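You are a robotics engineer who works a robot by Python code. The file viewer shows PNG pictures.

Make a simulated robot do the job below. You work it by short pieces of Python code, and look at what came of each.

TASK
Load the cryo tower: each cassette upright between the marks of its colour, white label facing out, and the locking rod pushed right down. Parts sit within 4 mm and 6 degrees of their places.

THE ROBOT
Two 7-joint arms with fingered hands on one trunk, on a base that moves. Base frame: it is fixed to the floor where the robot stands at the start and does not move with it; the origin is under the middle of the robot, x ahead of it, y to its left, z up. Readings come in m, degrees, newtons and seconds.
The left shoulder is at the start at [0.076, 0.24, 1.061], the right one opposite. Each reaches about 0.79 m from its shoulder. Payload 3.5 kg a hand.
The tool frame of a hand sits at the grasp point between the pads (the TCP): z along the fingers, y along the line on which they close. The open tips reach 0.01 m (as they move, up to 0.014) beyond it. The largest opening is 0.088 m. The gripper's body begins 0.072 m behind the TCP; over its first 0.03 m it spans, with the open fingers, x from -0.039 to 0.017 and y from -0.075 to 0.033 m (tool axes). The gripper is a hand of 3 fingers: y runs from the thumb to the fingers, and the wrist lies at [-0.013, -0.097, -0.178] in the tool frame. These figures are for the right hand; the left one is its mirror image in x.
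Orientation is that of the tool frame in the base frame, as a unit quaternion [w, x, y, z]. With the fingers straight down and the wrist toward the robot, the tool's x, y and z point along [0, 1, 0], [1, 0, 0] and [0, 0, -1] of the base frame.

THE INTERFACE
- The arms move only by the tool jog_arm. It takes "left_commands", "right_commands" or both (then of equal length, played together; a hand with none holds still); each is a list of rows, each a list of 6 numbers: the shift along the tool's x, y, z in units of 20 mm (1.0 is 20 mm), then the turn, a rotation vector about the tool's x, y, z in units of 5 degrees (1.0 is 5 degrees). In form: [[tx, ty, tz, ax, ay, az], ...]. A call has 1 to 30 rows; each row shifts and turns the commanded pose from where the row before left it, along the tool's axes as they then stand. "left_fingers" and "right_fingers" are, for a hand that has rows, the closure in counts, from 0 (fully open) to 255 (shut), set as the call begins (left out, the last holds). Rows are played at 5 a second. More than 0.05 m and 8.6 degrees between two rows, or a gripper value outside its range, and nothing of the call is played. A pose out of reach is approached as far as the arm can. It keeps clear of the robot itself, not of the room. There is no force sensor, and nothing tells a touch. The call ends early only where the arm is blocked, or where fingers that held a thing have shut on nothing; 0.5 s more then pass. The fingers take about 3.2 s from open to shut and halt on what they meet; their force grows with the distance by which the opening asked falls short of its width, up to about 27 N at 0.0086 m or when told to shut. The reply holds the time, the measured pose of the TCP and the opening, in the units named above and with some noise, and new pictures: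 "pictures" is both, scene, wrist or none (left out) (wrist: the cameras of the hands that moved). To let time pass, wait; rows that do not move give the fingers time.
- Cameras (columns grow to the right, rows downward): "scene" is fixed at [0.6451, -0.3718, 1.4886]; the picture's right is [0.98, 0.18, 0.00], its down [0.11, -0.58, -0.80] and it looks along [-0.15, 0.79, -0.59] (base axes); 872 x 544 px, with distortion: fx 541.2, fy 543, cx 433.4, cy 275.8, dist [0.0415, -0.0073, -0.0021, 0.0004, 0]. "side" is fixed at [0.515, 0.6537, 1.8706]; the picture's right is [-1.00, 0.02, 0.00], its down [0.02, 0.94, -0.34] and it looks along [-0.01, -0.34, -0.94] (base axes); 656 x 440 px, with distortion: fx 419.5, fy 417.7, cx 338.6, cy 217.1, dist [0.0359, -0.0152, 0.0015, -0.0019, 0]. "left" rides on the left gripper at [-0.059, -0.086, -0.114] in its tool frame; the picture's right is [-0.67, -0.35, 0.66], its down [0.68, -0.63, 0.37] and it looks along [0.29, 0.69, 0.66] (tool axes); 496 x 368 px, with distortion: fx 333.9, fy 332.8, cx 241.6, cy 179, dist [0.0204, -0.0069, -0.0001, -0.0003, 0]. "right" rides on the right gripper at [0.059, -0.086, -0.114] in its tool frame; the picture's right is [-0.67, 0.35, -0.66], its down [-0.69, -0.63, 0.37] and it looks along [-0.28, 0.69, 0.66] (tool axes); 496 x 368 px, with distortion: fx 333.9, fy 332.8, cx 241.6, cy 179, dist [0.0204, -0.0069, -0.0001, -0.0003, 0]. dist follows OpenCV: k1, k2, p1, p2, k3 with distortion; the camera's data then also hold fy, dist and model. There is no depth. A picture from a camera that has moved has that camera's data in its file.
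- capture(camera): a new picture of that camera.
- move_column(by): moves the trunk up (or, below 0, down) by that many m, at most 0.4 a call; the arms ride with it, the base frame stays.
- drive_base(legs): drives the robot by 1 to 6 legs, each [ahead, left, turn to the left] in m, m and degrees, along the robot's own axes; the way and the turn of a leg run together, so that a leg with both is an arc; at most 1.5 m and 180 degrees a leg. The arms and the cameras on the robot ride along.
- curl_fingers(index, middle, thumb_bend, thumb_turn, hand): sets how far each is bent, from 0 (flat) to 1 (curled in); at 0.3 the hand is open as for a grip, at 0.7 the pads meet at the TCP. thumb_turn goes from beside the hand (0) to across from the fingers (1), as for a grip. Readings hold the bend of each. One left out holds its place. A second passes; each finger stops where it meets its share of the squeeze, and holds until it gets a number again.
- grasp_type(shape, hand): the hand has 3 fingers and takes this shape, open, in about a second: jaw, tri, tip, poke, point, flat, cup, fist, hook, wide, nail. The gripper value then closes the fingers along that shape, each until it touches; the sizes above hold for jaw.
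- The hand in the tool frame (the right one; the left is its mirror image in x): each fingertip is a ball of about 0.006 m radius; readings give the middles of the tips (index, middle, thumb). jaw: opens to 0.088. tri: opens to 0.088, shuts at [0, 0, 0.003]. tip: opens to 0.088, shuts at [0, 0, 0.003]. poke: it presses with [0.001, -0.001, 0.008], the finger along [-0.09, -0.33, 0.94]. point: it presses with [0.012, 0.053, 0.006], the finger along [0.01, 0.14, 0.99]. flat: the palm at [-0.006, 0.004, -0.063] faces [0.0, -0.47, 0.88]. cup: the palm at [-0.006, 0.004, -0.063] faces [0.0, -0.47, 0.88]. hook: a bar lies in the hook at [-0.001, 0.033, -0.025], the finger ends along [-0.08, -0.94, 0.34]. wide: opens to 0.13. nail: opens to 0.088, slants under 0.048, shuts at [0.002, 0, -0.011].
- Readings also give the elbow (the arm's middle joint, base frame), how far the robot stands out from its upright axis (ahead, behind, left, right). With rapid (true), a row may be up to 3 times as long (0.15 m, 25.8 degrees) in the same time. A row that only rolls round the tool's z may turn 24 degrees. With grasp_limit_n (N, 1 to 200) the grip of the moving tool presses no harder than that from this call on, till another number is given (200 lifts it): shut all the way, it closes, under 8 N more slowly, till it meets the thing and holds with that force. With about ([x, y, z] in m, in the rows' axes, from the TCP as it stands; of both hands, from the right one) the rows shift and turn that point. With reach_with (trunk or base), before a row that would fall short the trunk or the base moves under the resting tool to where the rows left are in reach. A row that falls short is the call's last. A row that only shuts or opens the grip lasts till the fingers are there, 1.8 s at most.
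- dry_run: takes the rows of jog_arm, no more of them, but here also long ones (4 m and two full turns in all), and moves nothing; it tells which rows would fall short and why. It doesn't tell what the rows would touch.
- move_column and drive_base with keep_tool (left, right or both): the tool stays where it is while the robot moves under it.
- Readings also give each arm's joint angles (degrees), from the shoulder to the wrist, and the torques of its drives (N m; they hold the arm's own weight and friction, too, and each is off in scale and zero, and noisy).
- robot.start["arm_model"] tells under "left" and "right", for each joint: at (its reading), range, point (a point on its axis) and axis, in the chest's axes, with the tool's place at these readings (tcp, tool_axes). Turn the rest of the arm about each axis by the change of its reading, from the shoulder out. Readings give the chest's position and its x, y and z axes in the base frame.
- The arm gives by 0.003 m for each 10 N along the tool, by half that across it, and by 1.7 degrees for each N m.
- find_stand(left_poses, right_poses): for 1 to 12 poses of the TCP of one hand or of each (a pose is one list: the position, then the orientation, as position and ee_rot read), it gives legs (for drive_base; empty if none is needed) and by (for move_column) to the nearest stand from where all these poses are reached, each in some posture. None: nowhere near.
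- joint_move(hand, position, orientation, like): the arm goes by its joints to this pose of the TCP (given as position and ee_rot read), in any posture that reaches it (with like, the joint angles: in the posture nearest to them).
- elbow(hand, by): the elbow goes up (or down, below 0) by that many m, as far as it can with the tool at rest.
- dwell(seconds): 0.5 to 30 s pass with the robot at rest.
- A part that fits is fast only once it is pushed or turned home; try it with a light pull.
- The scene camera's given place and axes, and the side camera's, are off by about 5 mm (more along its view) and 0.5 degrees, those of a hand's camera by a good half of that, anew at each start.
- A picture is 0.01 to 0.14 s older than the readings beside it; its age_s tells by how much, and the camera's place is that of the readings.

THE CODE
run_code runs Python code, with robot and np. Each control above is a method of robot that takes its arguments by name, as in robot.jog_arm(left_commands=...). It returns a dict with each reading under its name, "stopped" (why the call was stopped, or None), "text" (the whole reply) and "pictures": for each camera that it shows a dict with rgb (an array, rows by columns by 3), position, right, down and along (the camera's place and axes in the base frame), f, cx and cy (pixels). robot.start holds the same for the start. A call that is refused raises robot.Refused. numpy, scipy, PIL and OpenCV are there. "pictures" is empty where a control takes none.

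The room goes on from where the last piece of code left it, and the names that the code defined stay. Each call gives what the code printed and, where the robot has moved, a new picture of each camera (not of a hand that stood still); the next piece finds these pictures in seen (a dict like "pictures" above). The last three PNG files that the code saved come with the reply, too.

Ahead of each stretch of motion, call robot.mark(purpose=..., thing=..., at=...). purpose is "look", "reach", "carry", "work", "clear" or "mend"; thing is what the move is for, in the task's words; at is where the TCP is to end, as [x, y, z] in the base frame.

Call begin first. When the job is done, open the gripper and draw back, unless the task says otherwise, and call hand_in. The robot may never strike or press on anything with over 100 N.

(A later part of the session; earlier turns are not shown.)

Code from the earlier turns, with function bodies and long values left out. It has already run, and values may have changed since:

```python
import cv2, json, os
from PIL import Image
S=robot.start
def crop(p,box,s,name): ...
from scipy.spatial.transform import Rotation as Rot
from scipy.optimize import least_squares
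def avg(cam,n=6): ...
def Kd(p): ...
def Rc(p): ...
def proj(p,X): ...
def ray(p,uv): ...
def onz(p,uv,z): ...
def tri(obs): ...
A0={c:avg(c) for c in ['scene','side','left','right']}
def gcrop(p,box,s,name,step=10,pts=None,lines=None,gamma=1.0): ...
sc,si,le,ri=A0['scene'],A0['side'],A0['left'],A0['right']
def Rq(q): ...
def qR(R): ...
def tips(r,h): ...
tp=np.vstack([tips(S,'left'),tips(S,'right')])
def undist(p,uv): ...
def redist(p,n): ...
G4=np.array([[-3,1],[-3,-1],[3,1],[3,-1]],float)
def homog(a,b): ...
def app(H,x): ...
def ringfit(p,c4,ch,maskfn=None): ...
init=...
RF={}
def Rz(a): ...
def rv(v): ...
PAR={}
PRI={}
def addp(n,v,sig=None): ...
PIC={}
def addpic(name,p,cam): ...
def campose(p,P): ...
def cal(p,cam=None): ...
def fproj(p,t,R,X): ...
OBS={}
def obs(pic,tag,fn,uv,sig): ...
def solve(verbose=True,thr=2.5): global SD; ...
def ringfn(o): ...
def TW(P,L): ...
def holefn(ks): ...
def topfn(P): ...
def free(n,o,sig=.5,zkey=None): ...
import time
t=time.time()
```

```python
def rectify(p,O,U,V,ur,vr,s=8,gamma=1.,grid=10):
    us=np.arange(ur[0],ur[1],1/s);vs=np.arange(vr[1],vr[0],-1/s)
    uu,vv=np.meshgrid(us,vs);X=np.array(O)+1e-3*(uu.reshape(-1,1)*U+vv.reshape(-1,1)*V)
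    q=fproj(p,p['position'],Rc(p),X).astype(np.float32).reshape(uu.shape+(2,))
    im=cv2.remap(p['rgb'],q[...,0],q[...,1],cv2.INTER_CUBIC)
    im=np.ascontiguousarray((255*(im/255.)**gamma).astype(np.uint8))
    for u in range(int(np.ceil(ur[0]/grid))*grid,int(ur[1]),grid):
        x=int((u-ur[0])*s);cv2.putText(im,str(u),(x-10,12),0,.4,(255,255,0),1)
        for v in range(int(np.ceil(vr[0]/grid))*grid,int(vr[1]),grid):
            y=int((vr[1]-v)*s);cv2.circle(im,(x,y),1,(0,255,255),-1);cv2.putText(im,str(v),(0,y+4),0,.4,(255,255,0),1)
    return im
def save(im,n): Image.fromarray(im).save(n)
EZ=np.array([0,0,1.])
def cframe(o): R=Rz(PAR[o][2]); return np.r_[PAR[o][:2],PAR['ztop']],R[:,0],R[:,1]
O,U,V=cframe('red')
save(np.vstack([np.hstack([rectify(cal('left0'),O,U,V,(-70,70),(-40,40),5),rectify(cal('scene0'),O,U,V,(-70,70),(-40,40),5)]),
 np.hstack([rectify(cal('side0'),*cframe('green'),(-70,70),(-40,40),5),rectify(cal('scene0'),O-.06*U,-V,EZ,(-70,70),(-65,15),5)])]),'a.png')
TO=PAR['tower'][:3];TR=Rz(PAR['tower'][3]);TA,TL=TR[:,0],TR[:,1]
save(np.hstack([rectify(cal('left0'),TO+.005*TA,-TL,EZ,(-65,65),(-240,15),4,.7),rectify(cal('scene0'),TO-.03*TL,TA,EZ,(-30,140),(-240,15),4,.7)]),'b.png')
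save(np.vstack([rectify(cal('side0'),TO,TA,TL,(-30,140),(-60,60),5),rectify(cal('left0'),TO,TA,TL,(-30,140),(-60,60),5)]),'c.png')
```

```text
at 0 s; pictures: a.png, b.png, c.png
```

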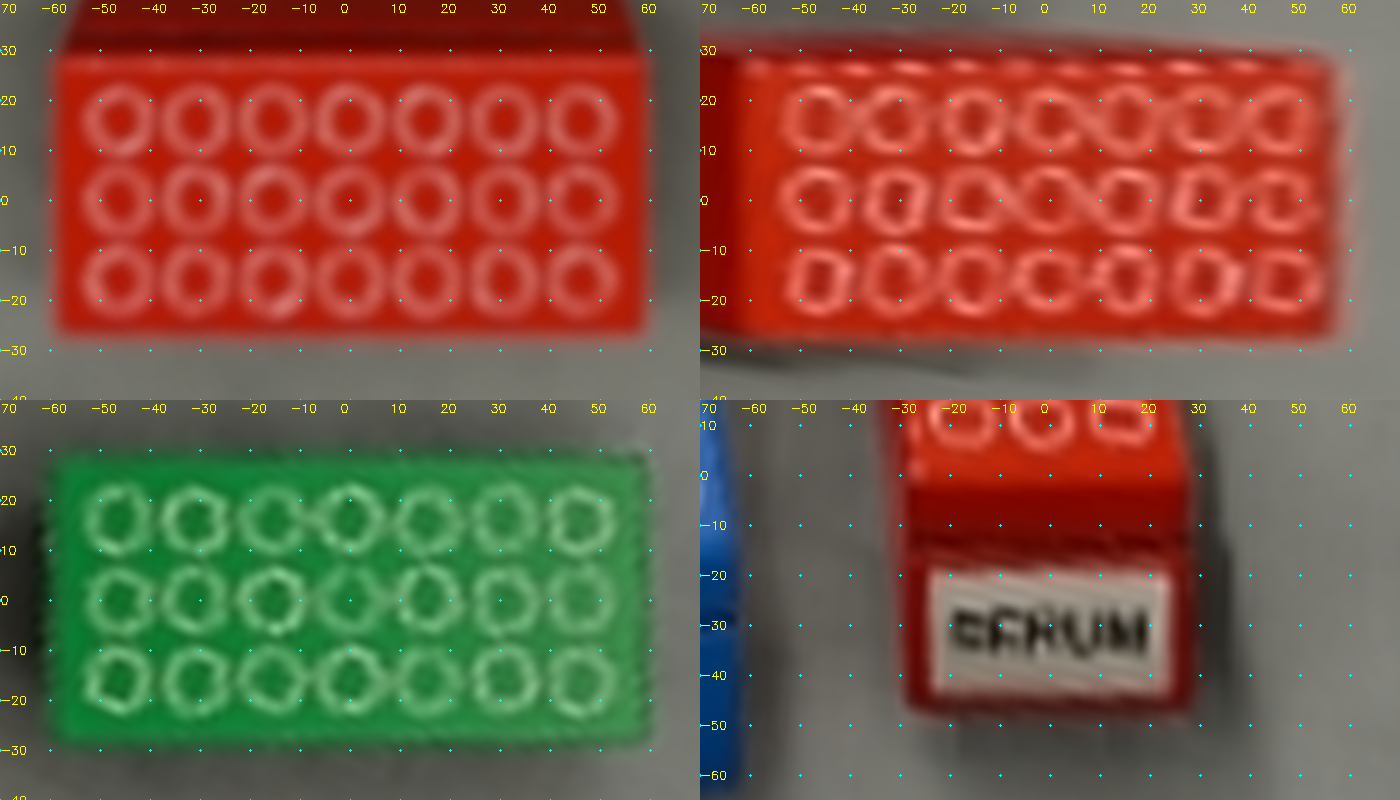

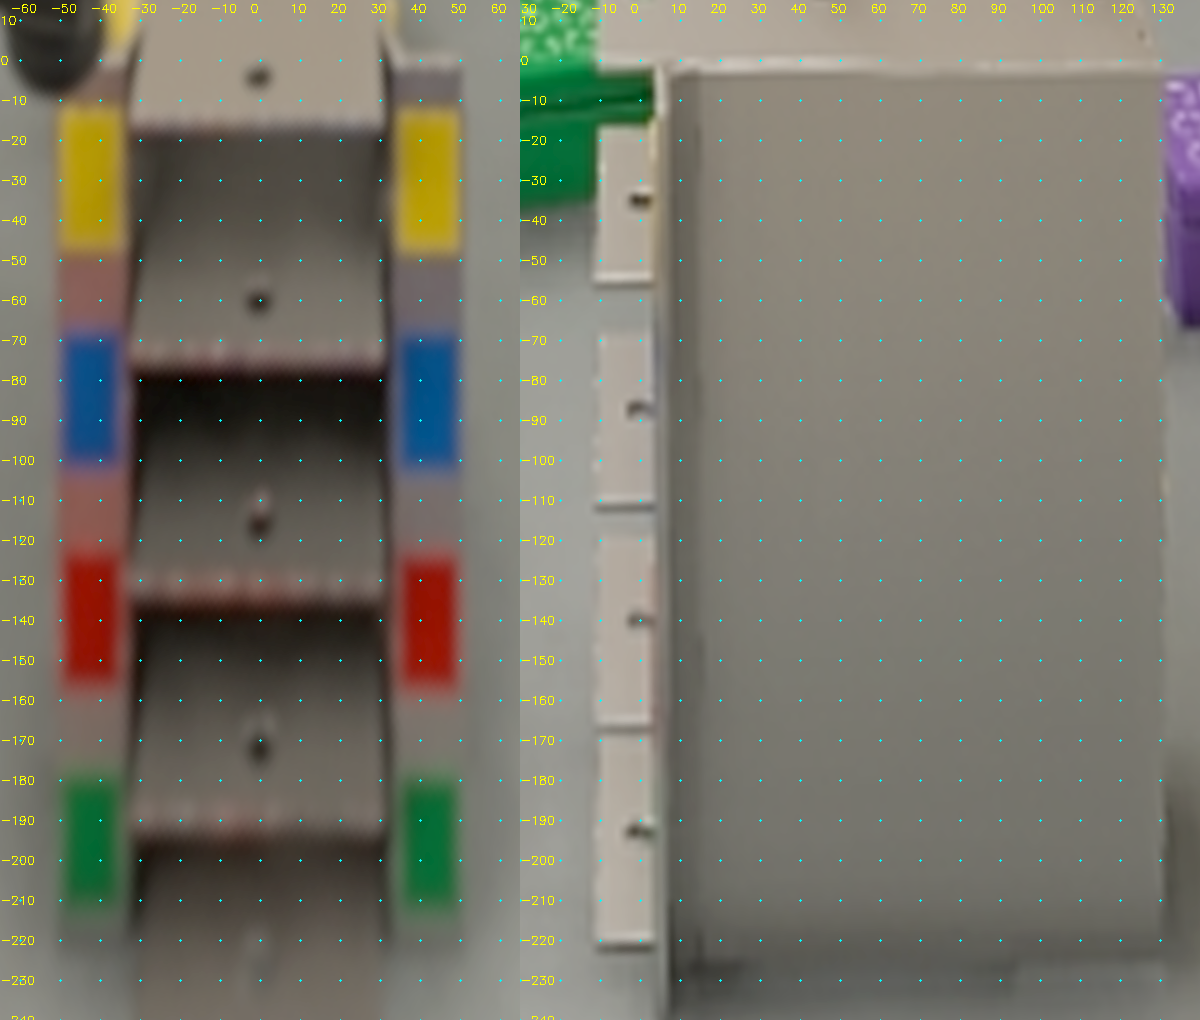

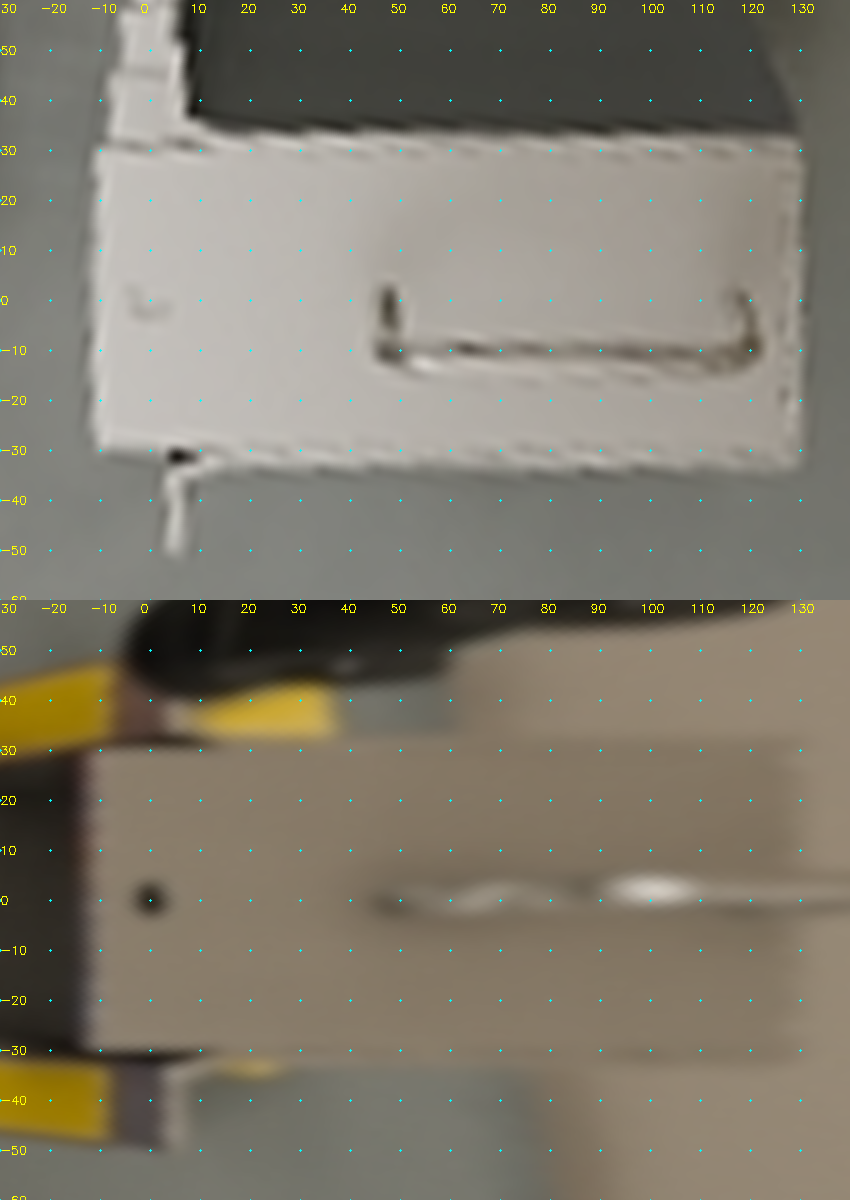

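```python
AM=S['arm_model']
def rodr(a,t):
    K=np.array([[0,-a[2],a[1]],[a[2],0,-a[0]],[-a[1],a[0],0]]);return np.eye(3)+np.sin(t)*K+(1-np.cos(t))*K@K
MOD={}
for h in AM:
    m=AM[h];ax=np.array(m['axis']);ax/=np.linalg.norm(ax,axis=1)[:,None]
    u,_,vt=np.linalg.svd(np.array(m['tool_axes']).T)
    MOD[h]=dict(at=np.array(m['at']),rng=np.array(m['range']),pt=np.array(m['point']),ax=ax,tcp=np.array(m['tcp']),R=u@vt)
def chest(r): return np.array(r['chest position']),np.array(r['chest axes']).T
def fk(h,q,C):
    m=MOD[h];t,R=C[0].copy(),C[1].copy();pts=[];axs=[]
    for i in range(7):
        p=t+R@m['pt'][i];pts.append(p);axs.append(R@m['ax'][i])
        R=R@rodr(m['ax'][i],np.radians(q[i]-m['at'][i]));t=p-R@m['pt'][i]
    return t+R@m['tcp'],R@m['R'],np.array(pts),np.array(axs)
def logR(R): return cv2.Rodrigues(R)[0].ravel()
def ik(h,p,R,q0,C,it=40,center=0.0):
    m=MOD[h];q=np.array(q0,float);lo,hi=m['rng'].T;mid=(lo+hi)/2;half=(hi-lo)/2
    for k in range(it):
        t,Rr,pts,axs=fk(h,q,C);e=np.r_[p-t,.2*logR(R@Rr.T)]
        if np.linalg.norm(e)<2e-4 and (center==0 or k>3): break
        J=np.vstack([np.cross(axs,t-pts).T,.2*axs.T]);n=np.linalg.norm(e)
        if n>.08:e=e*.08/n
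        Ji=J.T@np.linalg.inv(J@J.T+1e-4*np.eye(6));dq=Ji@e
        if center and k<it-4:
            x=(q-mid)/half; dq+=(np.eye(7)-Ji@J)@(-center*(x**5+.1*x))
        q=np.clip(q+np.degrees(dq),lo,hi)
    t,Rr,_,_=fk(h,q,C)
    return q,np.linalg.norm(np.r_[p-t,.2*logR(R@Rr.T)])
C0=chest(S)
for h in MOD:
    t,R,pts,axs=fk(h,S[h+'_joint angles'],C0);print(h,t,qR(R));print(pts,S[h+'_elbow']);print((pts[5:]-t)@R,axs[6]@R)
    print(fk(h,np.zeros(7),(np.zeros(3),np.eye(3))))
def gripR(yaw,tilt,s):
    # yaw: heading of the cassette's way in; tilt: lean back from vertical; s=+1 thumb on the right
    R=Rz(yaw);a,l=R[:,0],R[:,1];t=np.radians(tilt);z=a*np.sin(t)-EZ*np.cos(t);y=s*l
    return np.c_[np.cross(y,z),y,z]
print(robot.dry_run(left_commands=[[0,0,5,0,0,0],[0,0,5,0,0,-9]])['text'])
def P7(p,R): return [float(x) for x in list(p)+qR(R)]
def gpose(o,tilt,s,back=.033,dz=-.024):
    O,U,V=cframe(o);return O-back*U+dz*EZ,gripR(PAR[o][2],tilt,s)
def spose(k,x,tilt,s,dz=.026): return TO+x*TA+EZ*(-(4-k)*.055+dz),gripR(PAR['tower'][3],tilt,s)
r=robot.find_stand(left_poses=[P7(*gpose('yellow',45,1)),P7(*gpose('blue',45,1)),P7(*gpose('green',20,1)),P7(*spose(0,-.11,20,1)),P7(*spose(3,-.11,45,1)),P7(*spose(0,0,50,1)),P7(*spose(3,0,50,1))]);print(r['text'])
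```

```text
left [0.3133 0.3706 1.1943] [np.float64(-0.00033740550044837847), np.float64(0.7077308978997344), np.float64(0.7064799136409703), np.float64(0.0017302998037546364)]
[[0.0823 0.1728 1.0597]
 [0.0767 0.2399 1.062 ]
 [0.0794 0.328  1.0818]
 [0.0982 0.5274 1.1533]
 [0.14   0.4971 1.2341]
 [0.216  0.383  1.372 ]
 [0.2492 0.3831 1.3281]] [0.0987, 0.528, 1.1551]
[[ 0.0127 -0.0969 -0.1779]
 [ 0.0128 -0.0638 -0.1339]] [ 0.0001 -0.6019 -0.7986]
(array([ 0.0092,  0.2271, -0.7864]), array([[-0.0002,  0.8002, -0.5997],
       [ 1.    ,  0.001 ,  0.001 ],
       [ 0.0014, -0.5997, -0.8002]]), array([[ 0.0368,  0.1715,  0.0009],
       [ 0.0368,  0.2389,  0.001 ],
       [ 0.037 ,  0.239 , -0.0893],
       [ 0.0665,  0.2393, -0.3   ],
       [ 0.0378,  0.2394, -0.3915],
       [ 0.0383,  0.2397, -0.5859],
       [ 0.0384,  0.2397, -0.641 ]]), array([[ 0.0011, -0.9549, -0.2969],
       [ 1.    ,  0.0003,  0.0027],
       [-0.0026, -0.0014,  1.    ],
       [ 0.0002, -1.    , -0.0013],
       [-0.0027, -0.0014,  1.    ],
       [-0.0012, -0.8666,  0.499 ],
       [-0.0027, -0.0013,  1.    ]]))
right [0.4022 0.0131 1.1563] [np.float64(0.00023983939693977556), np.float64(0.7064318446125348), np.float64(0.7077806730170852), np.float64(0.0007143513678916415)]
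[[ 0.0823 -0.1732  1.0596]
 [ 0.1005 -0.2297  1.0917]
 [ 0.1566 -0.2551  1.1579]
 [ 0.2925 -0.2865  1.3185]
 [ 0.3092 -0.1942  1.3385]
 [ 0.3052  0.0001  1.334 ]
 [ 0.3383  0.0002  1.2902]] [0.2918, -0.2875, 1.3162]
[[-0.0127 -0.0968 -0.1778]
 [-0.0127 -0.0638 -0.1339]] [-0.0001  0.6019  0.7987]
(array([ 0.0095, -0.2283, -0.787 ]), array([[-0.0004,  0.8003, -0.5996],
       [ 1.    ,  0.0011,  0.0007],
       [ 0.0012, -0.5996, -0.8003]]), array([[ 0.0369, -0.1745,  0.0004],
       [ 0.0369, -0.242 ,  0.0003],
       [ 0.0372, -0.2419, -0.0901],
       [ 0.0667, -0.2415, -0.3007],
       [ 0.038 , -0.2415, -0.3923],
       [ 0.0386, -0.2412, -0.5867],
       [ 0.0388, -0.2412, -0.6416]]), array([[-0.0005, -0.9557,  0.2942],
       [-1.    , -0.0002, -0.0027],
       [ 0.0027,  0.0013, -1.    ],
       [ 0.0003, -1.    , -0.0013],
       [ 0.0027,  0.0012, -1.    ],
       [ 0.0016, -0.8653, -0.5012],
       [ 0.0027,  0.0012, -1.    ]]))
left hand would fall short: row 2 (row 2: joint 4 at its end (1 is at the shoulder); short by 0.048 m and 21.0 degrees; the last pose is in reach with the trunk moved by -0.1 m; with reach_with the robot looks for a place from which the rows are in reach)
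left fingertips at the last pose, as now bent (base frame): [[0.353, 0.403, 0.991], [0.343, 0.413, 0.99], [0.279, 0.336, 0.992]]
legs: [[0.0, 0.45, 0.0], [0.0, 0.0, -60.0]]
by: 0.1
at 0 s; pictures: scene, side
```

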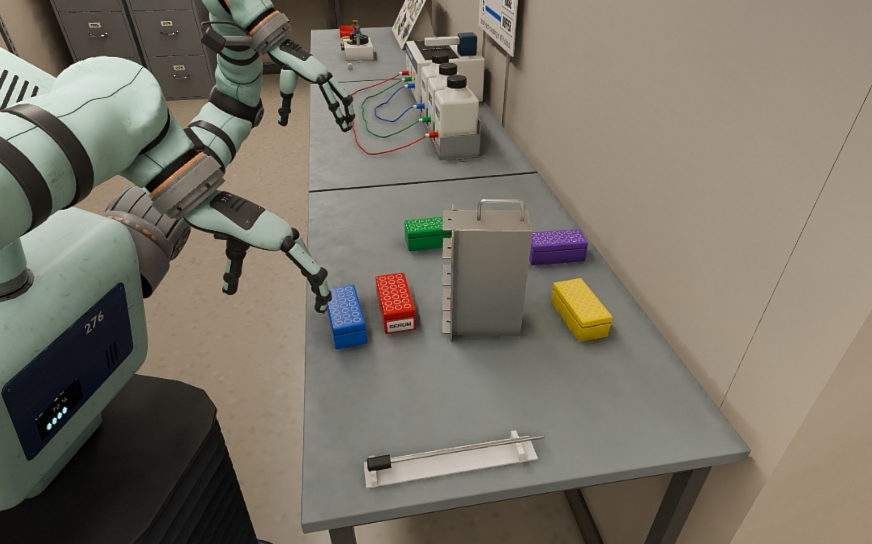

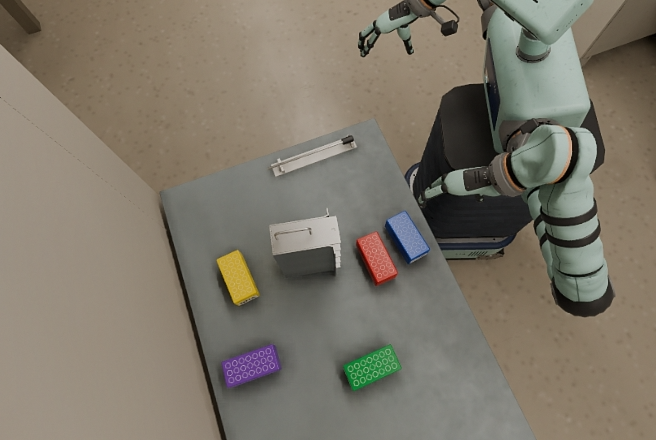

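```python
for h in MOD:  # take out the model's small offset
    t,R,_,_=fk(h,S[h+'_joint angles'],C0); d=C0[1].T@(np.array(S[h+'_position'])-t); MOD[h]['pt']=MOD[h]['pt']+d; MOD[h]['tcp']=MOD[h]['tcp']+d
csi,csc=cal('side0'),cal('scene0')
gcrop(A0['side'],(380,60,656,330),5,'a.png',step=20,gamma=.55)
gcrop(A0['scene'],(0,0,872,544),2,'b.png',step=40,gamma=.6)
for uv,z in [((405,178),.2),((405,178),.1),((442,258),.25),((503,252),.25),((442,96),.8),((484,83),.8),((452,168),.8),((415,185),.3),((440,237),.3),((515,233),.3)]: print(uv,onz(csi,uv,z))
for uv in [(309,191),(538,172),(311,83),(311,30)]: print(uv,onz(csc,uv,.82))
print(onz(csi,(533,440),.82))
print(tri([(csc,(217,410)),(csi,(443,96))]),tri([(csc,(204,388)),(csi,(446,155))]))
print(onz(csc,(440,160),.82),onz(csc,(365,155),.82))
```

```text
(405, 178) [ 0.2126 -0.1359  0.2   ]
(405, 178) [ 0.1944 -0.1831  0.1   ]
(442, 258) [0.1007 0.2413 0.25  ]
(503, 252) [-0.1436  0.2205  0.25  ]
(442, 96) [ 0.1897 -0.1253  0.8   ]
(484, 83) [ 0.0568 -0.1697  0.8   ]
(452, 168) [0.186  0.1184 0.8   ]
(415, 185) [ 0.192  -0.0562  0.3   ]
(440, 237) [0.1124 0.1692 0.3   ]
(515, 233) [-0.1818  0.1577  0.3   ]
(309, 191) [0.0728 0.8329 0.82  ]
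(538, 172) [0.6676 1.054  0.82  ]
(311, 83) [-0.2581  1.7137  0.82  ]
(311, 30) [-0.5876  2.5781  0.82  ]
[0.09   0.8018 0.82  ]
(array([0.2646, 0.0076, 0.9632]), [array([-22.9,  -5.2]), array([-10.3,   4.9])]) (array([0.2078, 0.1081, 0.8696]), [array([8.1, 1.4]), array([ 4., -2.])])
[0.3816 1.0866 0.82  ] [0.1535 1.0823 0.82  ]
at 0 s; pictures: a.png, b.png
```

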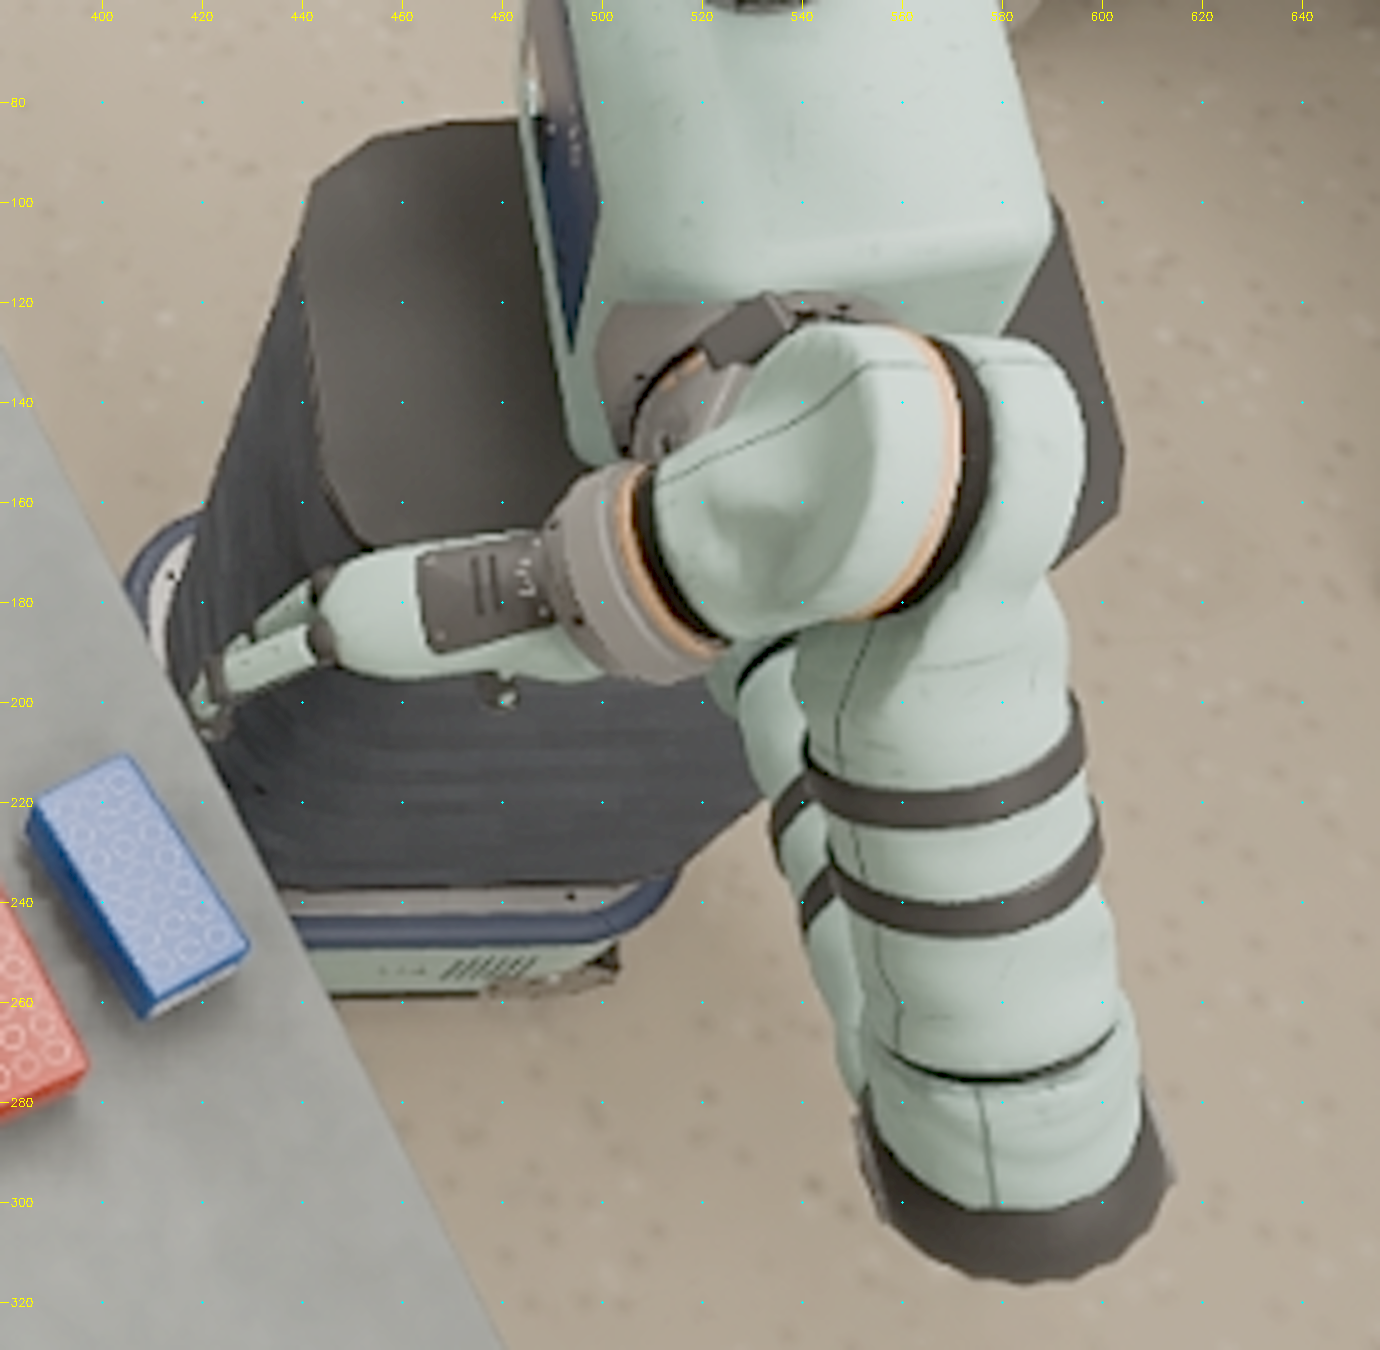

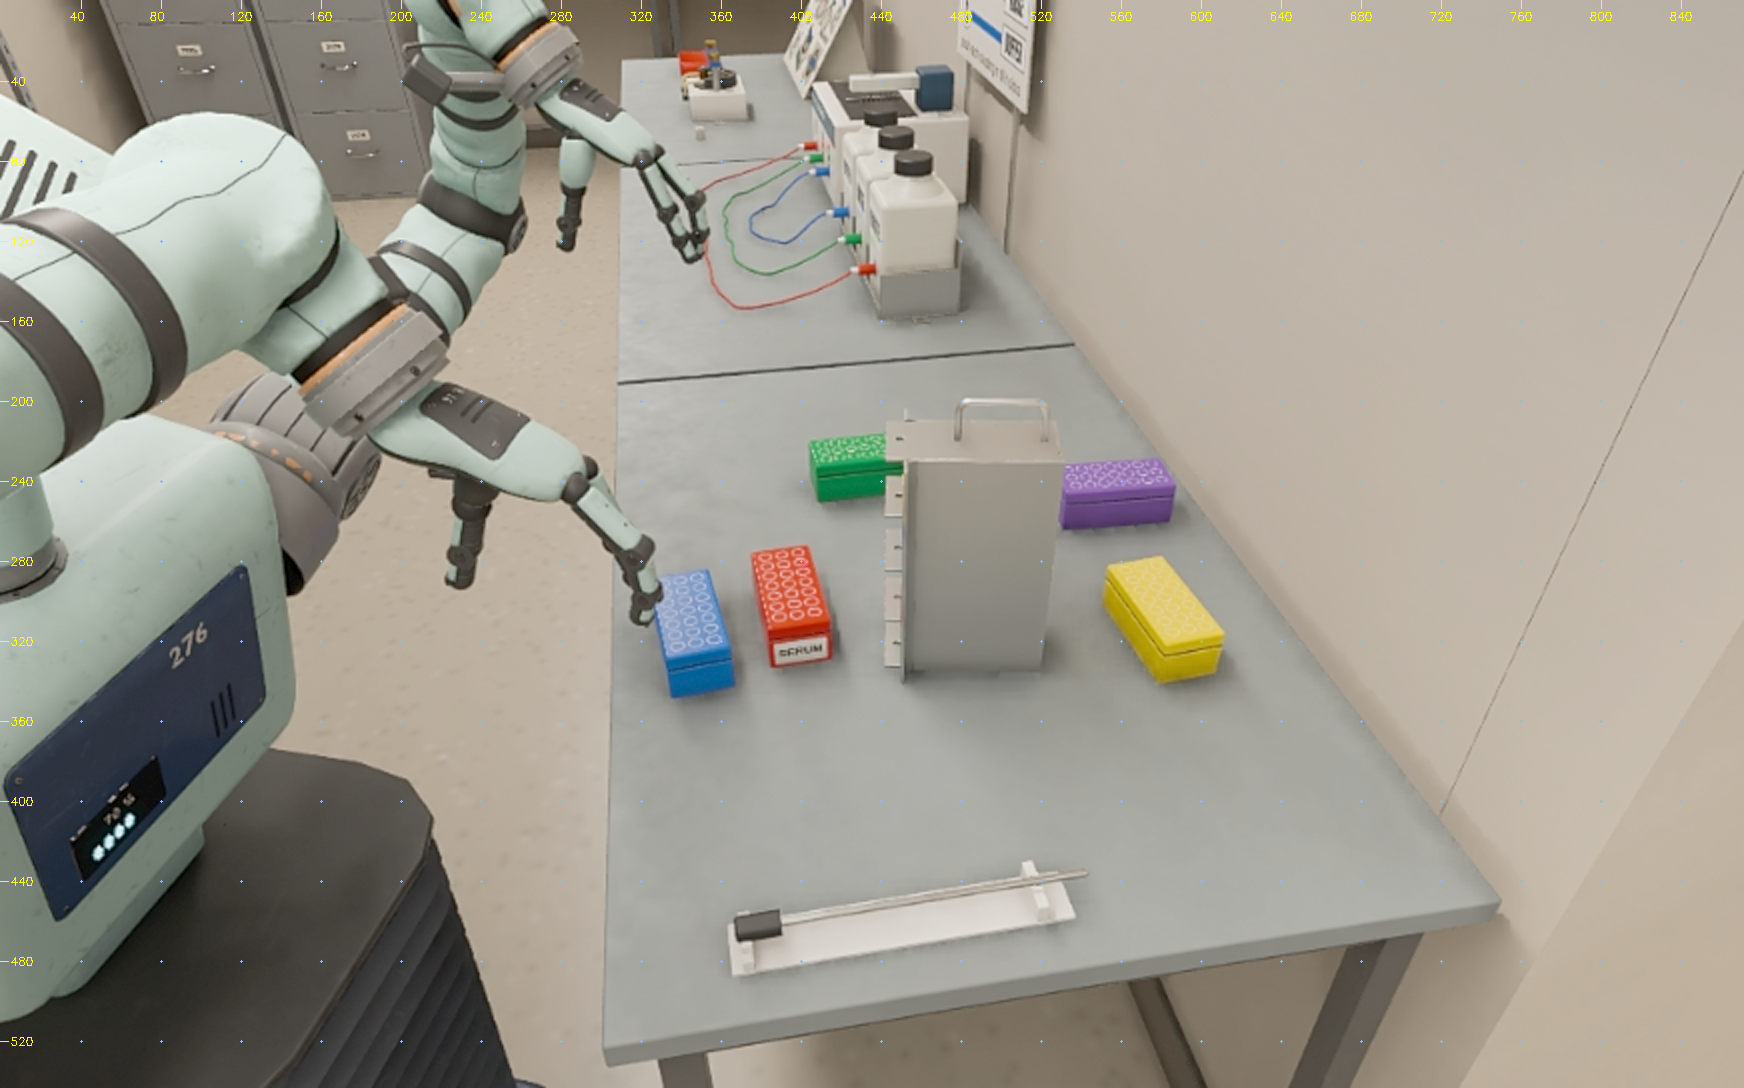

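```python
def vrod(a,t):
    K=np.array([[0,-a[2],a[1]],[a[2],0,-a[0]],[-a[1],a[0],0]]);return np.eye(3)+np.sin(t)[:,None,None]*K+(1-np.cos(t))[:,None,None]*(K@K)
Z0={h:fk(h,np.zeros(7),(np.zeros(3),np.eye(3))) for h in MOD}
def sp1(w,u,v):
    u=u-(u@w)[...,None]*w;v=v-(v@w)[...,None]*w
    return np.arctan2(np.cross(u,v)@w,(u*v).sum(-1))
def sp2(w1,w2,u,v,sg):
    c=w1@w2;al=(c*(u@w2)-v@w1)/(c*c-1);be=(c*(v@w1)-u@w2)/(c*c-1);n=np.cross(w1,w2)
    g2=((u*u).sum(-1)-al**2-be**2-2*al*be*c)/(n@n)
    z=al[:,None]*w1+be[:,None]*w2+sg*np.sqrt(np.maximum(g2,0))[:,None]*n
    return sp1(w1,z,v),sp1(w2,u,z),g2>=0
mv=lambda R,v:np.einsum('nij,nj->ni',R,np.broadcast_to(v,(len(R),3)))
TT=lambda R:R.transpose(0,2,1)
TN=np.array([np.cos(np.radians(20.7)),np.sin(np.radians(20.7)),0]);TD=.361
def boxd(X,lo,hi): return np.linalg.norm(np.maximum(np.maximum(np.array(lo)-X,X-np.array(hi)),0),axis=-1)
def allik(h,p,R,C,step=2.):
    t0,R0,P,A=Z0[h];pc=C[1].T@(p-C[0]);Rr=C[1].T@R@R0.T;W=pc+Rr@(P[5]-t0)
    lo,hi=MOD[h]['rng'].T;q1=np.radians(np.arange(lo[0]+1,hi[0],step));R1=vrod(A[0],q1)
    v=mv(TT(R1),W-P[0])+P[0]-P[1];d=np.linalg.norm(v,axis=1)
    g=np.radians(np.linspace(12,144,100));U=P[3]+mv(vrod(A[3],g),P[5]-P[3])-P[1];D=np.linalg.norm(U,axis=1)
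    ok0=(d<D[0])&(d>D[-1])
    if not ok0.any(): return np.zeros((0,7)),np.zeros(0)
    q4=np.interp(-d,-D,g);R4=vrod(A[3],q4);u=P[3]+mv(R4,P[5]-P[3])-P[1];Q=[];M=[]
    for s1 in(1,-1):
        q2,q3,ok1=sp2(A[1],A[2],u,v,s1);R3=R1@vrod(A[1],q2)@vrod(A[2],q3);Rw=TT(R3@R4)@Rr
        Sh=P[0]+mv(R1,P[1]-P[0]);E=Sh+mv(R3,P[3]-P[1])
        X=np.stack([Sh*.4+E*.6,E,E*.66+W*.34,E*.33+W*.67,E*0+W],1)
        cl=np.minimum(boxd(X,[-.12,-.15,-.4],[.13,.15,.1]),boxd(X,[-.08,-.11,.1],[.1,.11,.36])).min(1)-.055
        Xw=X@C[1].T+C[0];cl=np.minimum(cl,np.hypot(np.maximum(TD-Xw@TN,0),np.maximum(Xw[...,2]-.83,0)).min(1)-.055)
        cl=np.minimum(cl,boxd((Xw-TO)@TR,[-.011,-.05,-.23],[.13,.05,.04]).min(1)-.05)
        for s2 in(1,-1):
            q5,q6,ok2=sp2(A[4],A[5],np.broadcast_to(A[6],(len(q1),3)),Rw@A[6],s2)
            R7=TT(vrod(A[4],q5)@vrod(A[5],q6))@Rw;ex=np.array([1.,0,0]);q7=sp1(A[6],np.broadcast_to(ex,(len(q1),3)),R7@ex)
            q=np.degrees(np.c_[q1,q2,q3,q4,q5,q6,q7]);m=np.minimum(q-lo,hi-q).min(1);m=np.minimum(m,np.minimum(q[:,3]-15,cl*1000))
            ok=ok0&ok1&ok2&(m>0);Q.append(q[ok]);M.append(m[ok])
    return np.vstack(Q),np.concatenate(M)
def standC(x,y,hd,dz=0):
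    R=Rz(hd);return R@C0[0]+[x,y,dz],R@C0[1]
def interp(ps,dl=.04,da=12):
    out=[ps[0]]
    for (p0,R0),(p1,R1) in zip(ps,ps[1:]):
        w=logR(R1@R0.T);n=int(max(1,np.ceil(np.linalg.norm(p1-p0)/dl),np.ceil(np.degrees(np.linalg.norm(w))/da)))
        out+=[(p0+(p1-p0)*k/n,cv2.Rodrigues(w*k/n)[0]@R0) for k in range(1,n+1)]
    return out
def pathdp(h,ps,C,step=2.,jump=32,cap=30,q0=None):
    L=[];
    for p,R in ps:
        Q,M=allik(h,p,R,C,step);M=np.minimum(M,cap)
        if not len(Q): return -1,None
        if not L:
            V=M.copy();K=np.zeros(len(Q));B=None
            if q0 is not None: V[np.abs(Q-q0).max(1)>jump]=-1
        else:
            D=np.abs(Q[:,None]-L[-1][0][None]);ok=D.max(2)<jump
            Vn=np.where(ok,np.minimum(V[None],M[:,None]),-1);Kn=K[None]+(D**2).sum(2)
            B=np.argmax(Vn-Kn*1e-4,1);i=np.arange(len(Q));V=Vn[i,B];K=Kn[i,B]
            if V.max()<0: return -1,None
        L.append((Q,B))
    i=np.argmax(V-K*1e-4);v=V[i];qs=[]
    for Q,B in L[::-1]:
        qs.append(Q[i]); i=B[i] if B is not None else 0
    return v,np.array(qs[::-1])
LEV=dict(green=0,red=1,blue=2,yellow=3)
def jobpath(o,tilt,s,way=0):
    p,R=gpose(o,tilt,s);k=LEV[o];p1,R1=spose(k,-.115,tilt,s);y0=PAR[o][2];y1=PAR['tower'][3]+way*360
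    if o=='yellow': via=[(np.array([.70,.52,.96]),.1),(np.array([.45,.50,1.01]),.5)]
    elif o=='green': via=[(np.array([.44,.58,.89]),.33),(np.array([.40,.47,.89]),.67)]
    else: via=[(p+[0,0,.06],0)]
    return [(p,R)]+[(v,gripR(y0+(y1-y0)*f,tilt,s)) for v,f in via]+[(p1,R1),spose(k,-.03,tilt,s),spose(k,0,max(tilt,50),s)]
t=time.time()
opts=[('red','left',45,-1),('red','right',45,-1),('red','right',30,-1),('blue','left',45,1),('blue','left',45,-1),('yellow','left',45,1),('yellow','left',30,1),('green','left',20,1),('green','left',40,1),('green','left',20,-1)]
print(opts)
stands=[(0,0,0)]+[(round((TD-d-y*TN[1])/TN[0],3),y,hd) for d in(.29,) for y in(.15,.25,.35,.45) for hd in(-25,-10,5,20)]
for st in stands:
    C=standC(*st);print(st,[int(pathdp(h,interp(jobpath(o,ti,s)),C)[0]) for o,h,ti,s in opts])
print(time.time()-t)
```

```text
[('red', 'left', 45, -1), ('red', 'right', 45, -1), ('red', 'right', 30, -1), ('blue', 'left', 45, 1), ('blue', 'left', 45, -1), ('yellow', 'left', 45, 1), ('yellow', 'left', 30, 1), ('green', 'left', 20, 1), ('green', 'left', 40, 1), ('green', 'left', 20, -1)]
(0, 0, 0) [-1, -1, -1, -1, 11, -1, 1, -1, -1, 14]
(np.float64(0.019), 0.15, -25) [-1, -1, -1, -1, -1, -1, -1, -1, -1, -1]
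(np.float64(0.019), 0.15, -10) [-1, -1, -1, -1, -1, -1, -1, -1, -1, -1]
(np.float64(0.019), 0.15, 5) [-1, -1, -1, -1, -1, -1, -1, -1, -1, 5]
(np.float64(0.019), 0.15, 20) [-1, 6, 6, -1, 3, 3, -1, -1, -1, 18]
(np.float64(-0.019), 0.25, -25) [-1, -1, -1, -1, -1, -1, -1, -1, -1, -1]
(np.float64(-0.019), 0.25, -10) [-1, 0, -1, -1, -1, -1, -1, -1, -1, -1]
(np.float64(-0.019), 0.25, 5) [-1, 12, 9, -1, -1, -1, 6, -1, -1, 8]
(np.float64(-0.019), 0.25, 20) [11, 0, 0, -1, 11, -1, -1, -1, -1, 19]
(np.float64(-0.056), 0.35, -25) [-1, 1, -1, -1, -1, -1, -1, -1, -1, -1]
(np.float64(-0.056), 0.35, -10) [-1, 2, 11, -1, 1, -1, 5, -1, -1, -1]
(np.float64(-0.056), 0.35, 5) [12, 6, 7, -1, 11, 10, -1, -1, -1, 16]
(np.float64(-0.056), 0.35, 20) [-1, -1, -1, -1, 26, -1, -1, -1, -1, -1]
(np.float64(-0.094), 0.45, -25) [4, 1, 10, -1, 0, 0, 9, -1, -1, -1]
(np.float64(-0.094), 0.45, -10) [11, 4, 13, 5, 14, 14, 5, -1, -1, 10]
(np.float64(-0.094), 0.45, 5) [-1, -1, 5, -1, 30, -1, -1, -1, -1, 13]
(np.float64(-0.094), 0.45, 20) [-1, -1, -1, -1, 30, -1, -1, -1, -1, -1]
6.595919847488403
at 0 s; pictures: none, as the robot has not moved
```

```python
def standC(x,y,hd,dz=0):
    R=Rz(hd); un=min(14,max(0,dz)*14/.25)   # guess: the trunk straightens as it rises
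    return R@(C0[0]+[-.0464*un/14,0,0])+[x,y,dz],R@rv([0,-un,0])@C0[1]
t=time.time()
res={}
for dz in(0,.12,.24):
  for d in(.29,.36):
    for y in(0,.15,.3,.45):
      for hd in(-15,0,20):
        st=(float(round((TD-d-y*TN[1])/TN[0],3)),y,hd,dz);C=standC(*st);line=''
        for o in['red','blue','yellow','green']:
            rs=sorted([(int(pathdp(h,interp(jobpath(o,ti,s)),C,step=2.5,jump=36)[0]),h[0],ti,s) for h in(['left','right'] if o!='yellow' else ['left']) for s in((1,-1) if o!='red' else(-1,)) for ti in((25,45) if o!='green' else(5,30))],reverse=True)
            res[st,o]=rs;line+=' | '+o[0]+': '+' '.join('%d%s%d%s'%(a,b,c,'+' if e>0 else '-') for a,b,c,e in rs[:4] if a>4)
        print(st,line)
        if time.time()-t>200: break
print(time.time()-t)
```

```text
(0.076, 0, -15, 0)  | r:  | b: 7l25- | y:  | g: 
(0.076, 0, 0, 0)  | r:  | b: 9l25- | y:  | g: 
(0.076, 0, 20, 0)  | r:  | b: 17l25- 11l45- | y:  | g: 
(0.019, 0.15, -15, 0)  | r:  | b:  | y:  | g: 
(0.019, 0.15, 0, 0)  | r:  | b:  | y:  | g: 
(0.019, 0.15, 20, 0)  | r: 7l25- 5r45- | b: 15l25- 13r25+ | y:  | g: 7l30-
(-0.037, 0.3, -15, 0)  | r: 8r45- | b:  | y:  | g: 
(-0.037, 0.3, 0, 0)  | r: 14r45- 11r25- 8l25- | b: 10l25- 6r25+ 6r25- | y:  | g: 8l30-
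(-0.037, 0.3, 20, 0)  | r: 25l25- 5l45- | b: 27r25- 22r45- 20l25- 18l45- | y:  | g: 
(-0.094, 0.45, -15, 0)  | r: 22l25- 16r25- 9l45- | b: 21l25- 17r25+ 14r45+ 13r25- | y: 9l45+ | g: 
(-0.094, 0.45, 0, 0)  | r: 19l25- 15r25- 6r45- | b: 30l25- 24r25- 24l45- 20r45- | y:  | g: 7l30- 5l30+
(-0.094, 0.45, 20, 0)  | r:  | b: 30l45- 24l25- 11r25- | y:  | g: 10r5-
(0.001, 0, -15, 0)  | r:  | b: 16l25- 7l45- | y:  | g: 5l30-
(0.001, 0, 0, 0)  | r:  | b: 21l25- 11l45- | y:  | g: 
(0.001, 0, 20, 0)  | r: 15l25- 7l45- | b: 30l25- 19l45- | y:  | g: 
(-0.056, 0.15, -15, 0)  | r:  | b: 8l25- | y:  | g: 
(-0.056, 0.15, 0, 0)  | r: 5l25- | b: 14l25- 12r25+ | y:  | g: 9l30-
(-0.056, 0.15, 20, 0)  | r: 24l25- 15l45- 14r45- 12r25- | b: 30l25- 28r25+ 18l45- 11r45+ | y:  | g: 
(-0.112, 0.3, -15, 0)  | r: 9l25- | b: 26r25+ 15r45+ 13l25- 7l45- | y:  | g: 
(-0.112, 0.3, 0, 0)  | r: 23l25- 18r25- 15l45- 13r45- | b: 28r25+ 24r45+ 20l25- 14l45- | y:  | g: 
(-0.112, 0.3, 20, 0)  | r: 18l25- 14r25- 5r45- | b: 30l45- 30l25- 25r25- 23r45- | y:  | g: 
(-0.169, 0.45, -15, 0)  | r: 30l25- 7r45- | b: 30l25- 29r45+ 24l45- 20r25+ | y:  | g: 
(-0.169, 0.45, 0, 0)  | r: 18r25- 10r45- | b: 30l45- 30l25- 26r25- 19r45- | y:  | g: 
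(-0.169, 0.45, 20, 0)  | r: 11r25- | b: 15r25- 14r45- 7l45- | y:  | g: 
(0.076, 0, -15, 0.12)  | r:  | b: 10l25- 7l45- | y:  | g: 17l30-
(0.076, 0, 0, 0.12)  | r:  | b: 13l25- 7l45- | y:  | g: 5l30-
(0.076, 0, 20, 0.12)  | r: 11l25- 7l45- | b: 22l25- 14l45- | y:  | g: 
(0.019, 0.15, -15, 0.12)  | r:  | b:  | y:  | g: 5l30-
(0.019, 0.15, 0, 0.12)  | r:  | b:  | y:  | g: 12l30-
(0.019, 0.15, 20, 0.12)  | r: 18l25- 14l45- 13r45- 8r25- | b: 21l25- 19r25+ 12l45- 6r45+ | y:  | g: 
(-0.037, 0.3, -15, 0.12)  | r: 6l25- | b: 18r25+ | y:  | g: 11l30-
(-0.037, 0.3, 0, 0.12)  | r: 19l25- 16r45- 15l45- 7r25- | b: 23r25+ 17r45+ 17l25- 10r25- | y:  | g: 23l30-
(-0.037, 0.3, 20, 0.12)  | r: 15l25- 11r45- | b: 30l25- 27l45- 23r45- 23r25- | y:  | g: 
(-0.094, 0.45, -15, 0.12)  | r: 29l25- 6r25- | b: 29l25- 26r25+ 25r45+ 20l45- | y:  | g: 26l30-
(-0.094, 0.45, 0, 0.12)  | r:  | b: 30l45- 30l25- 18r45- 18r25- | y:  | g: 
(-0.094, 0.45, 20, 0.12)  | r: 7r45- | b: 19l45- 16l25- 12r25- 11r45- | y:  | g: 
(0.001, 0, -15, 0.12)  | r:  | b: 18l25- 12l45- | y:  | g: 
(0.001, 0, 0, 0.12)  | r: 10l25- 6l45- | b: 25l25- 17l45- | y:  | g: 
(0.001, 0, 20, 0.12)  | r: 25l25- 20l45- | b: 30l25- 27l45- 7l45+ | y:  | g: 
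(-0.056, 0.15, -15, 0.12)  | r:  | b: 12l25- | y:  | g: 15l30-
(-0.056, 0.15, 0, 0.12)  | r: 16l25- 11l45- | b: 19l25- 10l45- | y:  | g: 
(-0.056, 0.15, 20, 0.12)  | r: 30l25- 27l45- 6r45- | b: 30l25- 26r25+ 26l45- 14r45+ | y:  | g: 
(-0.112, 0.3, -15, 0.12)  | r: 20l25- 16l45- | b: 19l25- 14r25+ 10l45- 8r45+ | y:  | g: 
(-0.112, 0.3, 0, 0.12)  | r: 30l25- 22l45- 10r45- | b: 30r25+ 30l25- 24l45- 23r45+ | y:  | g: 
(-0.112, 0.3, 20, 0.12)  | r: 14r45- | b: 30l45- 30l25- 21r45- 21r25- | y:  | g: 
(-0.169, 0.45, -15, 0.12)  | r: 10l25- | b: 30l45- 30l25- 22r45+ | y:  | g: 
(-0.169, 0.45, 0, 0.12)  | r: 7r45- 7r25- | b: 30l45- 30l25- 28r25+ 26r45+ | y:  | g: 
(-0.169, 0.45, 20, 0.12)  | r:  | b: 14r25- 11r45- 10r25+ 9r45+ | y:  | g: 
(0.076, 0, -15, 0.24)  | r: 14l45- 12l25- | b: 21l25- 19l45- 6l45+ | y:  | g: 
(0.076, 0, 0, 0.24)  | r: 19l45- 18l25- | b: 25l25- 22l45- 10l45+ 7l25+ | y:  | g: 
(0.076, 0, 20, 0.24)  | r: 30l45- 30l25- | b: 30l45- 30l25- 19l45+ 17l25+ | y:  | g: 
(0.019, 0.15, -15, 0.24)  | r: 16l45- 14l25- | b: 12l25- 9l45- | y:  | g: 7l30-
(0.019, 0.15, 0, 0.24)  | r: 23l45- 23l25- | b: 20l25- 16l45- 10l45+ 9l25+ | y:  | g: 
(0.019, 0.15, 20, 0.24)  | r: 30l25- 21l45- | b: 30l45- 30l25- 22l45+ 10l25+ | y:  | g: 
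(-0.037, 0.3, -15, 0.24)  | r: 26l45- 22l25- | b: 20l25- 17l45- 14l25+ 8r25+ | y:  | g: 
(-0.037, 0.3, 0, 0.24)  | r: 28l25- | b: 30l25- 28l45- 26r25+ 23l45+ | y:  | g: 
(-0.037, 0.3, 20, 0.24)  | r: 18r45- | b: 30l45- 30l25- 24r25+ 22r45+ | y:  | g: 
(-0.094, 0.45, -15, 0.24)  | r:  | b: 30l45- 30l25- 29r45+ 17r25+ | y:  | g: 
(-0.094, 0.45, 0, 0.24)  | r: 15r45- 5r25- | b: 30r45+ 30r25+ 30l45- 30l25- | y:  | g: 
(-0.094, 0.45, 20, 0.24)  | r: 23r45- | b: 27r25- 19r45- 18r45+ 18r25+ | y:  | g: 
(0.001, 0, -15, 0.24)  | r: 22l45- 22l25- | b: 30l25- 26l45- 12l45+ 10l25+ | y:  | g: 
(0.001, 0, 0, 0.24)  | r: 30l25- 28l45- | b: 30l45- 30l25- 18l45+ 9l25+ | y:  | g: 
(0.001, 0, 20, 0.24)  | r: 30l45- 30l25- | b: 30l25- 23l45- 21l45+ 17l25+ | y:  | g: 
(-0.056, 0.15, -15, 0.24)  | r: 25l45- 25l25- | b: 24l25- 19l45- 15l45+ 10l25+ | y:  | g: 
(-0.056, 0.15, 0, 0.24)  | r: 30l45- 30l25- | b: 30l25- 29l45- 21l45+ 12l25+ | y:  | g: 
(-0.056, 0.15, 20, 0.24)  | r: 24l25- | b: 30l45- 30l25- 18l45+ 14r25+ | y:  | g: 
(-0.112, 0.3, -15, 0.24)  | r: 30l25- | b: 30l25- 29l45- 24l45+ 19l25+ | y:  | g: 
(-0.112, 0.3, 0, 0.24)  | r: 7l25- | b: 30l45- 30l25- 25r25+ 9l45+ | y:  | g: 
(-0.112, 0.3, 20, 0.24)  | r: 18r45- | b: 30r45+ 30r25+ | y:  | g: 
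(-0.169, 0.45, -15, 0.24)  | r:  | b: 30l45- 30l25- | y:  | g: 
(-0.169, 0.45, 0, 0.24)  | r:  | b: 23r45+ | y:  | g: 
(-0.169, 0.45, 20, 0.24)  | r: 23r45- | b: 30r45+ 30r25+ 13r25- | y:  | g: 
31.148417472839355
at 0 s; pictures: none, as the robot has not moved
```

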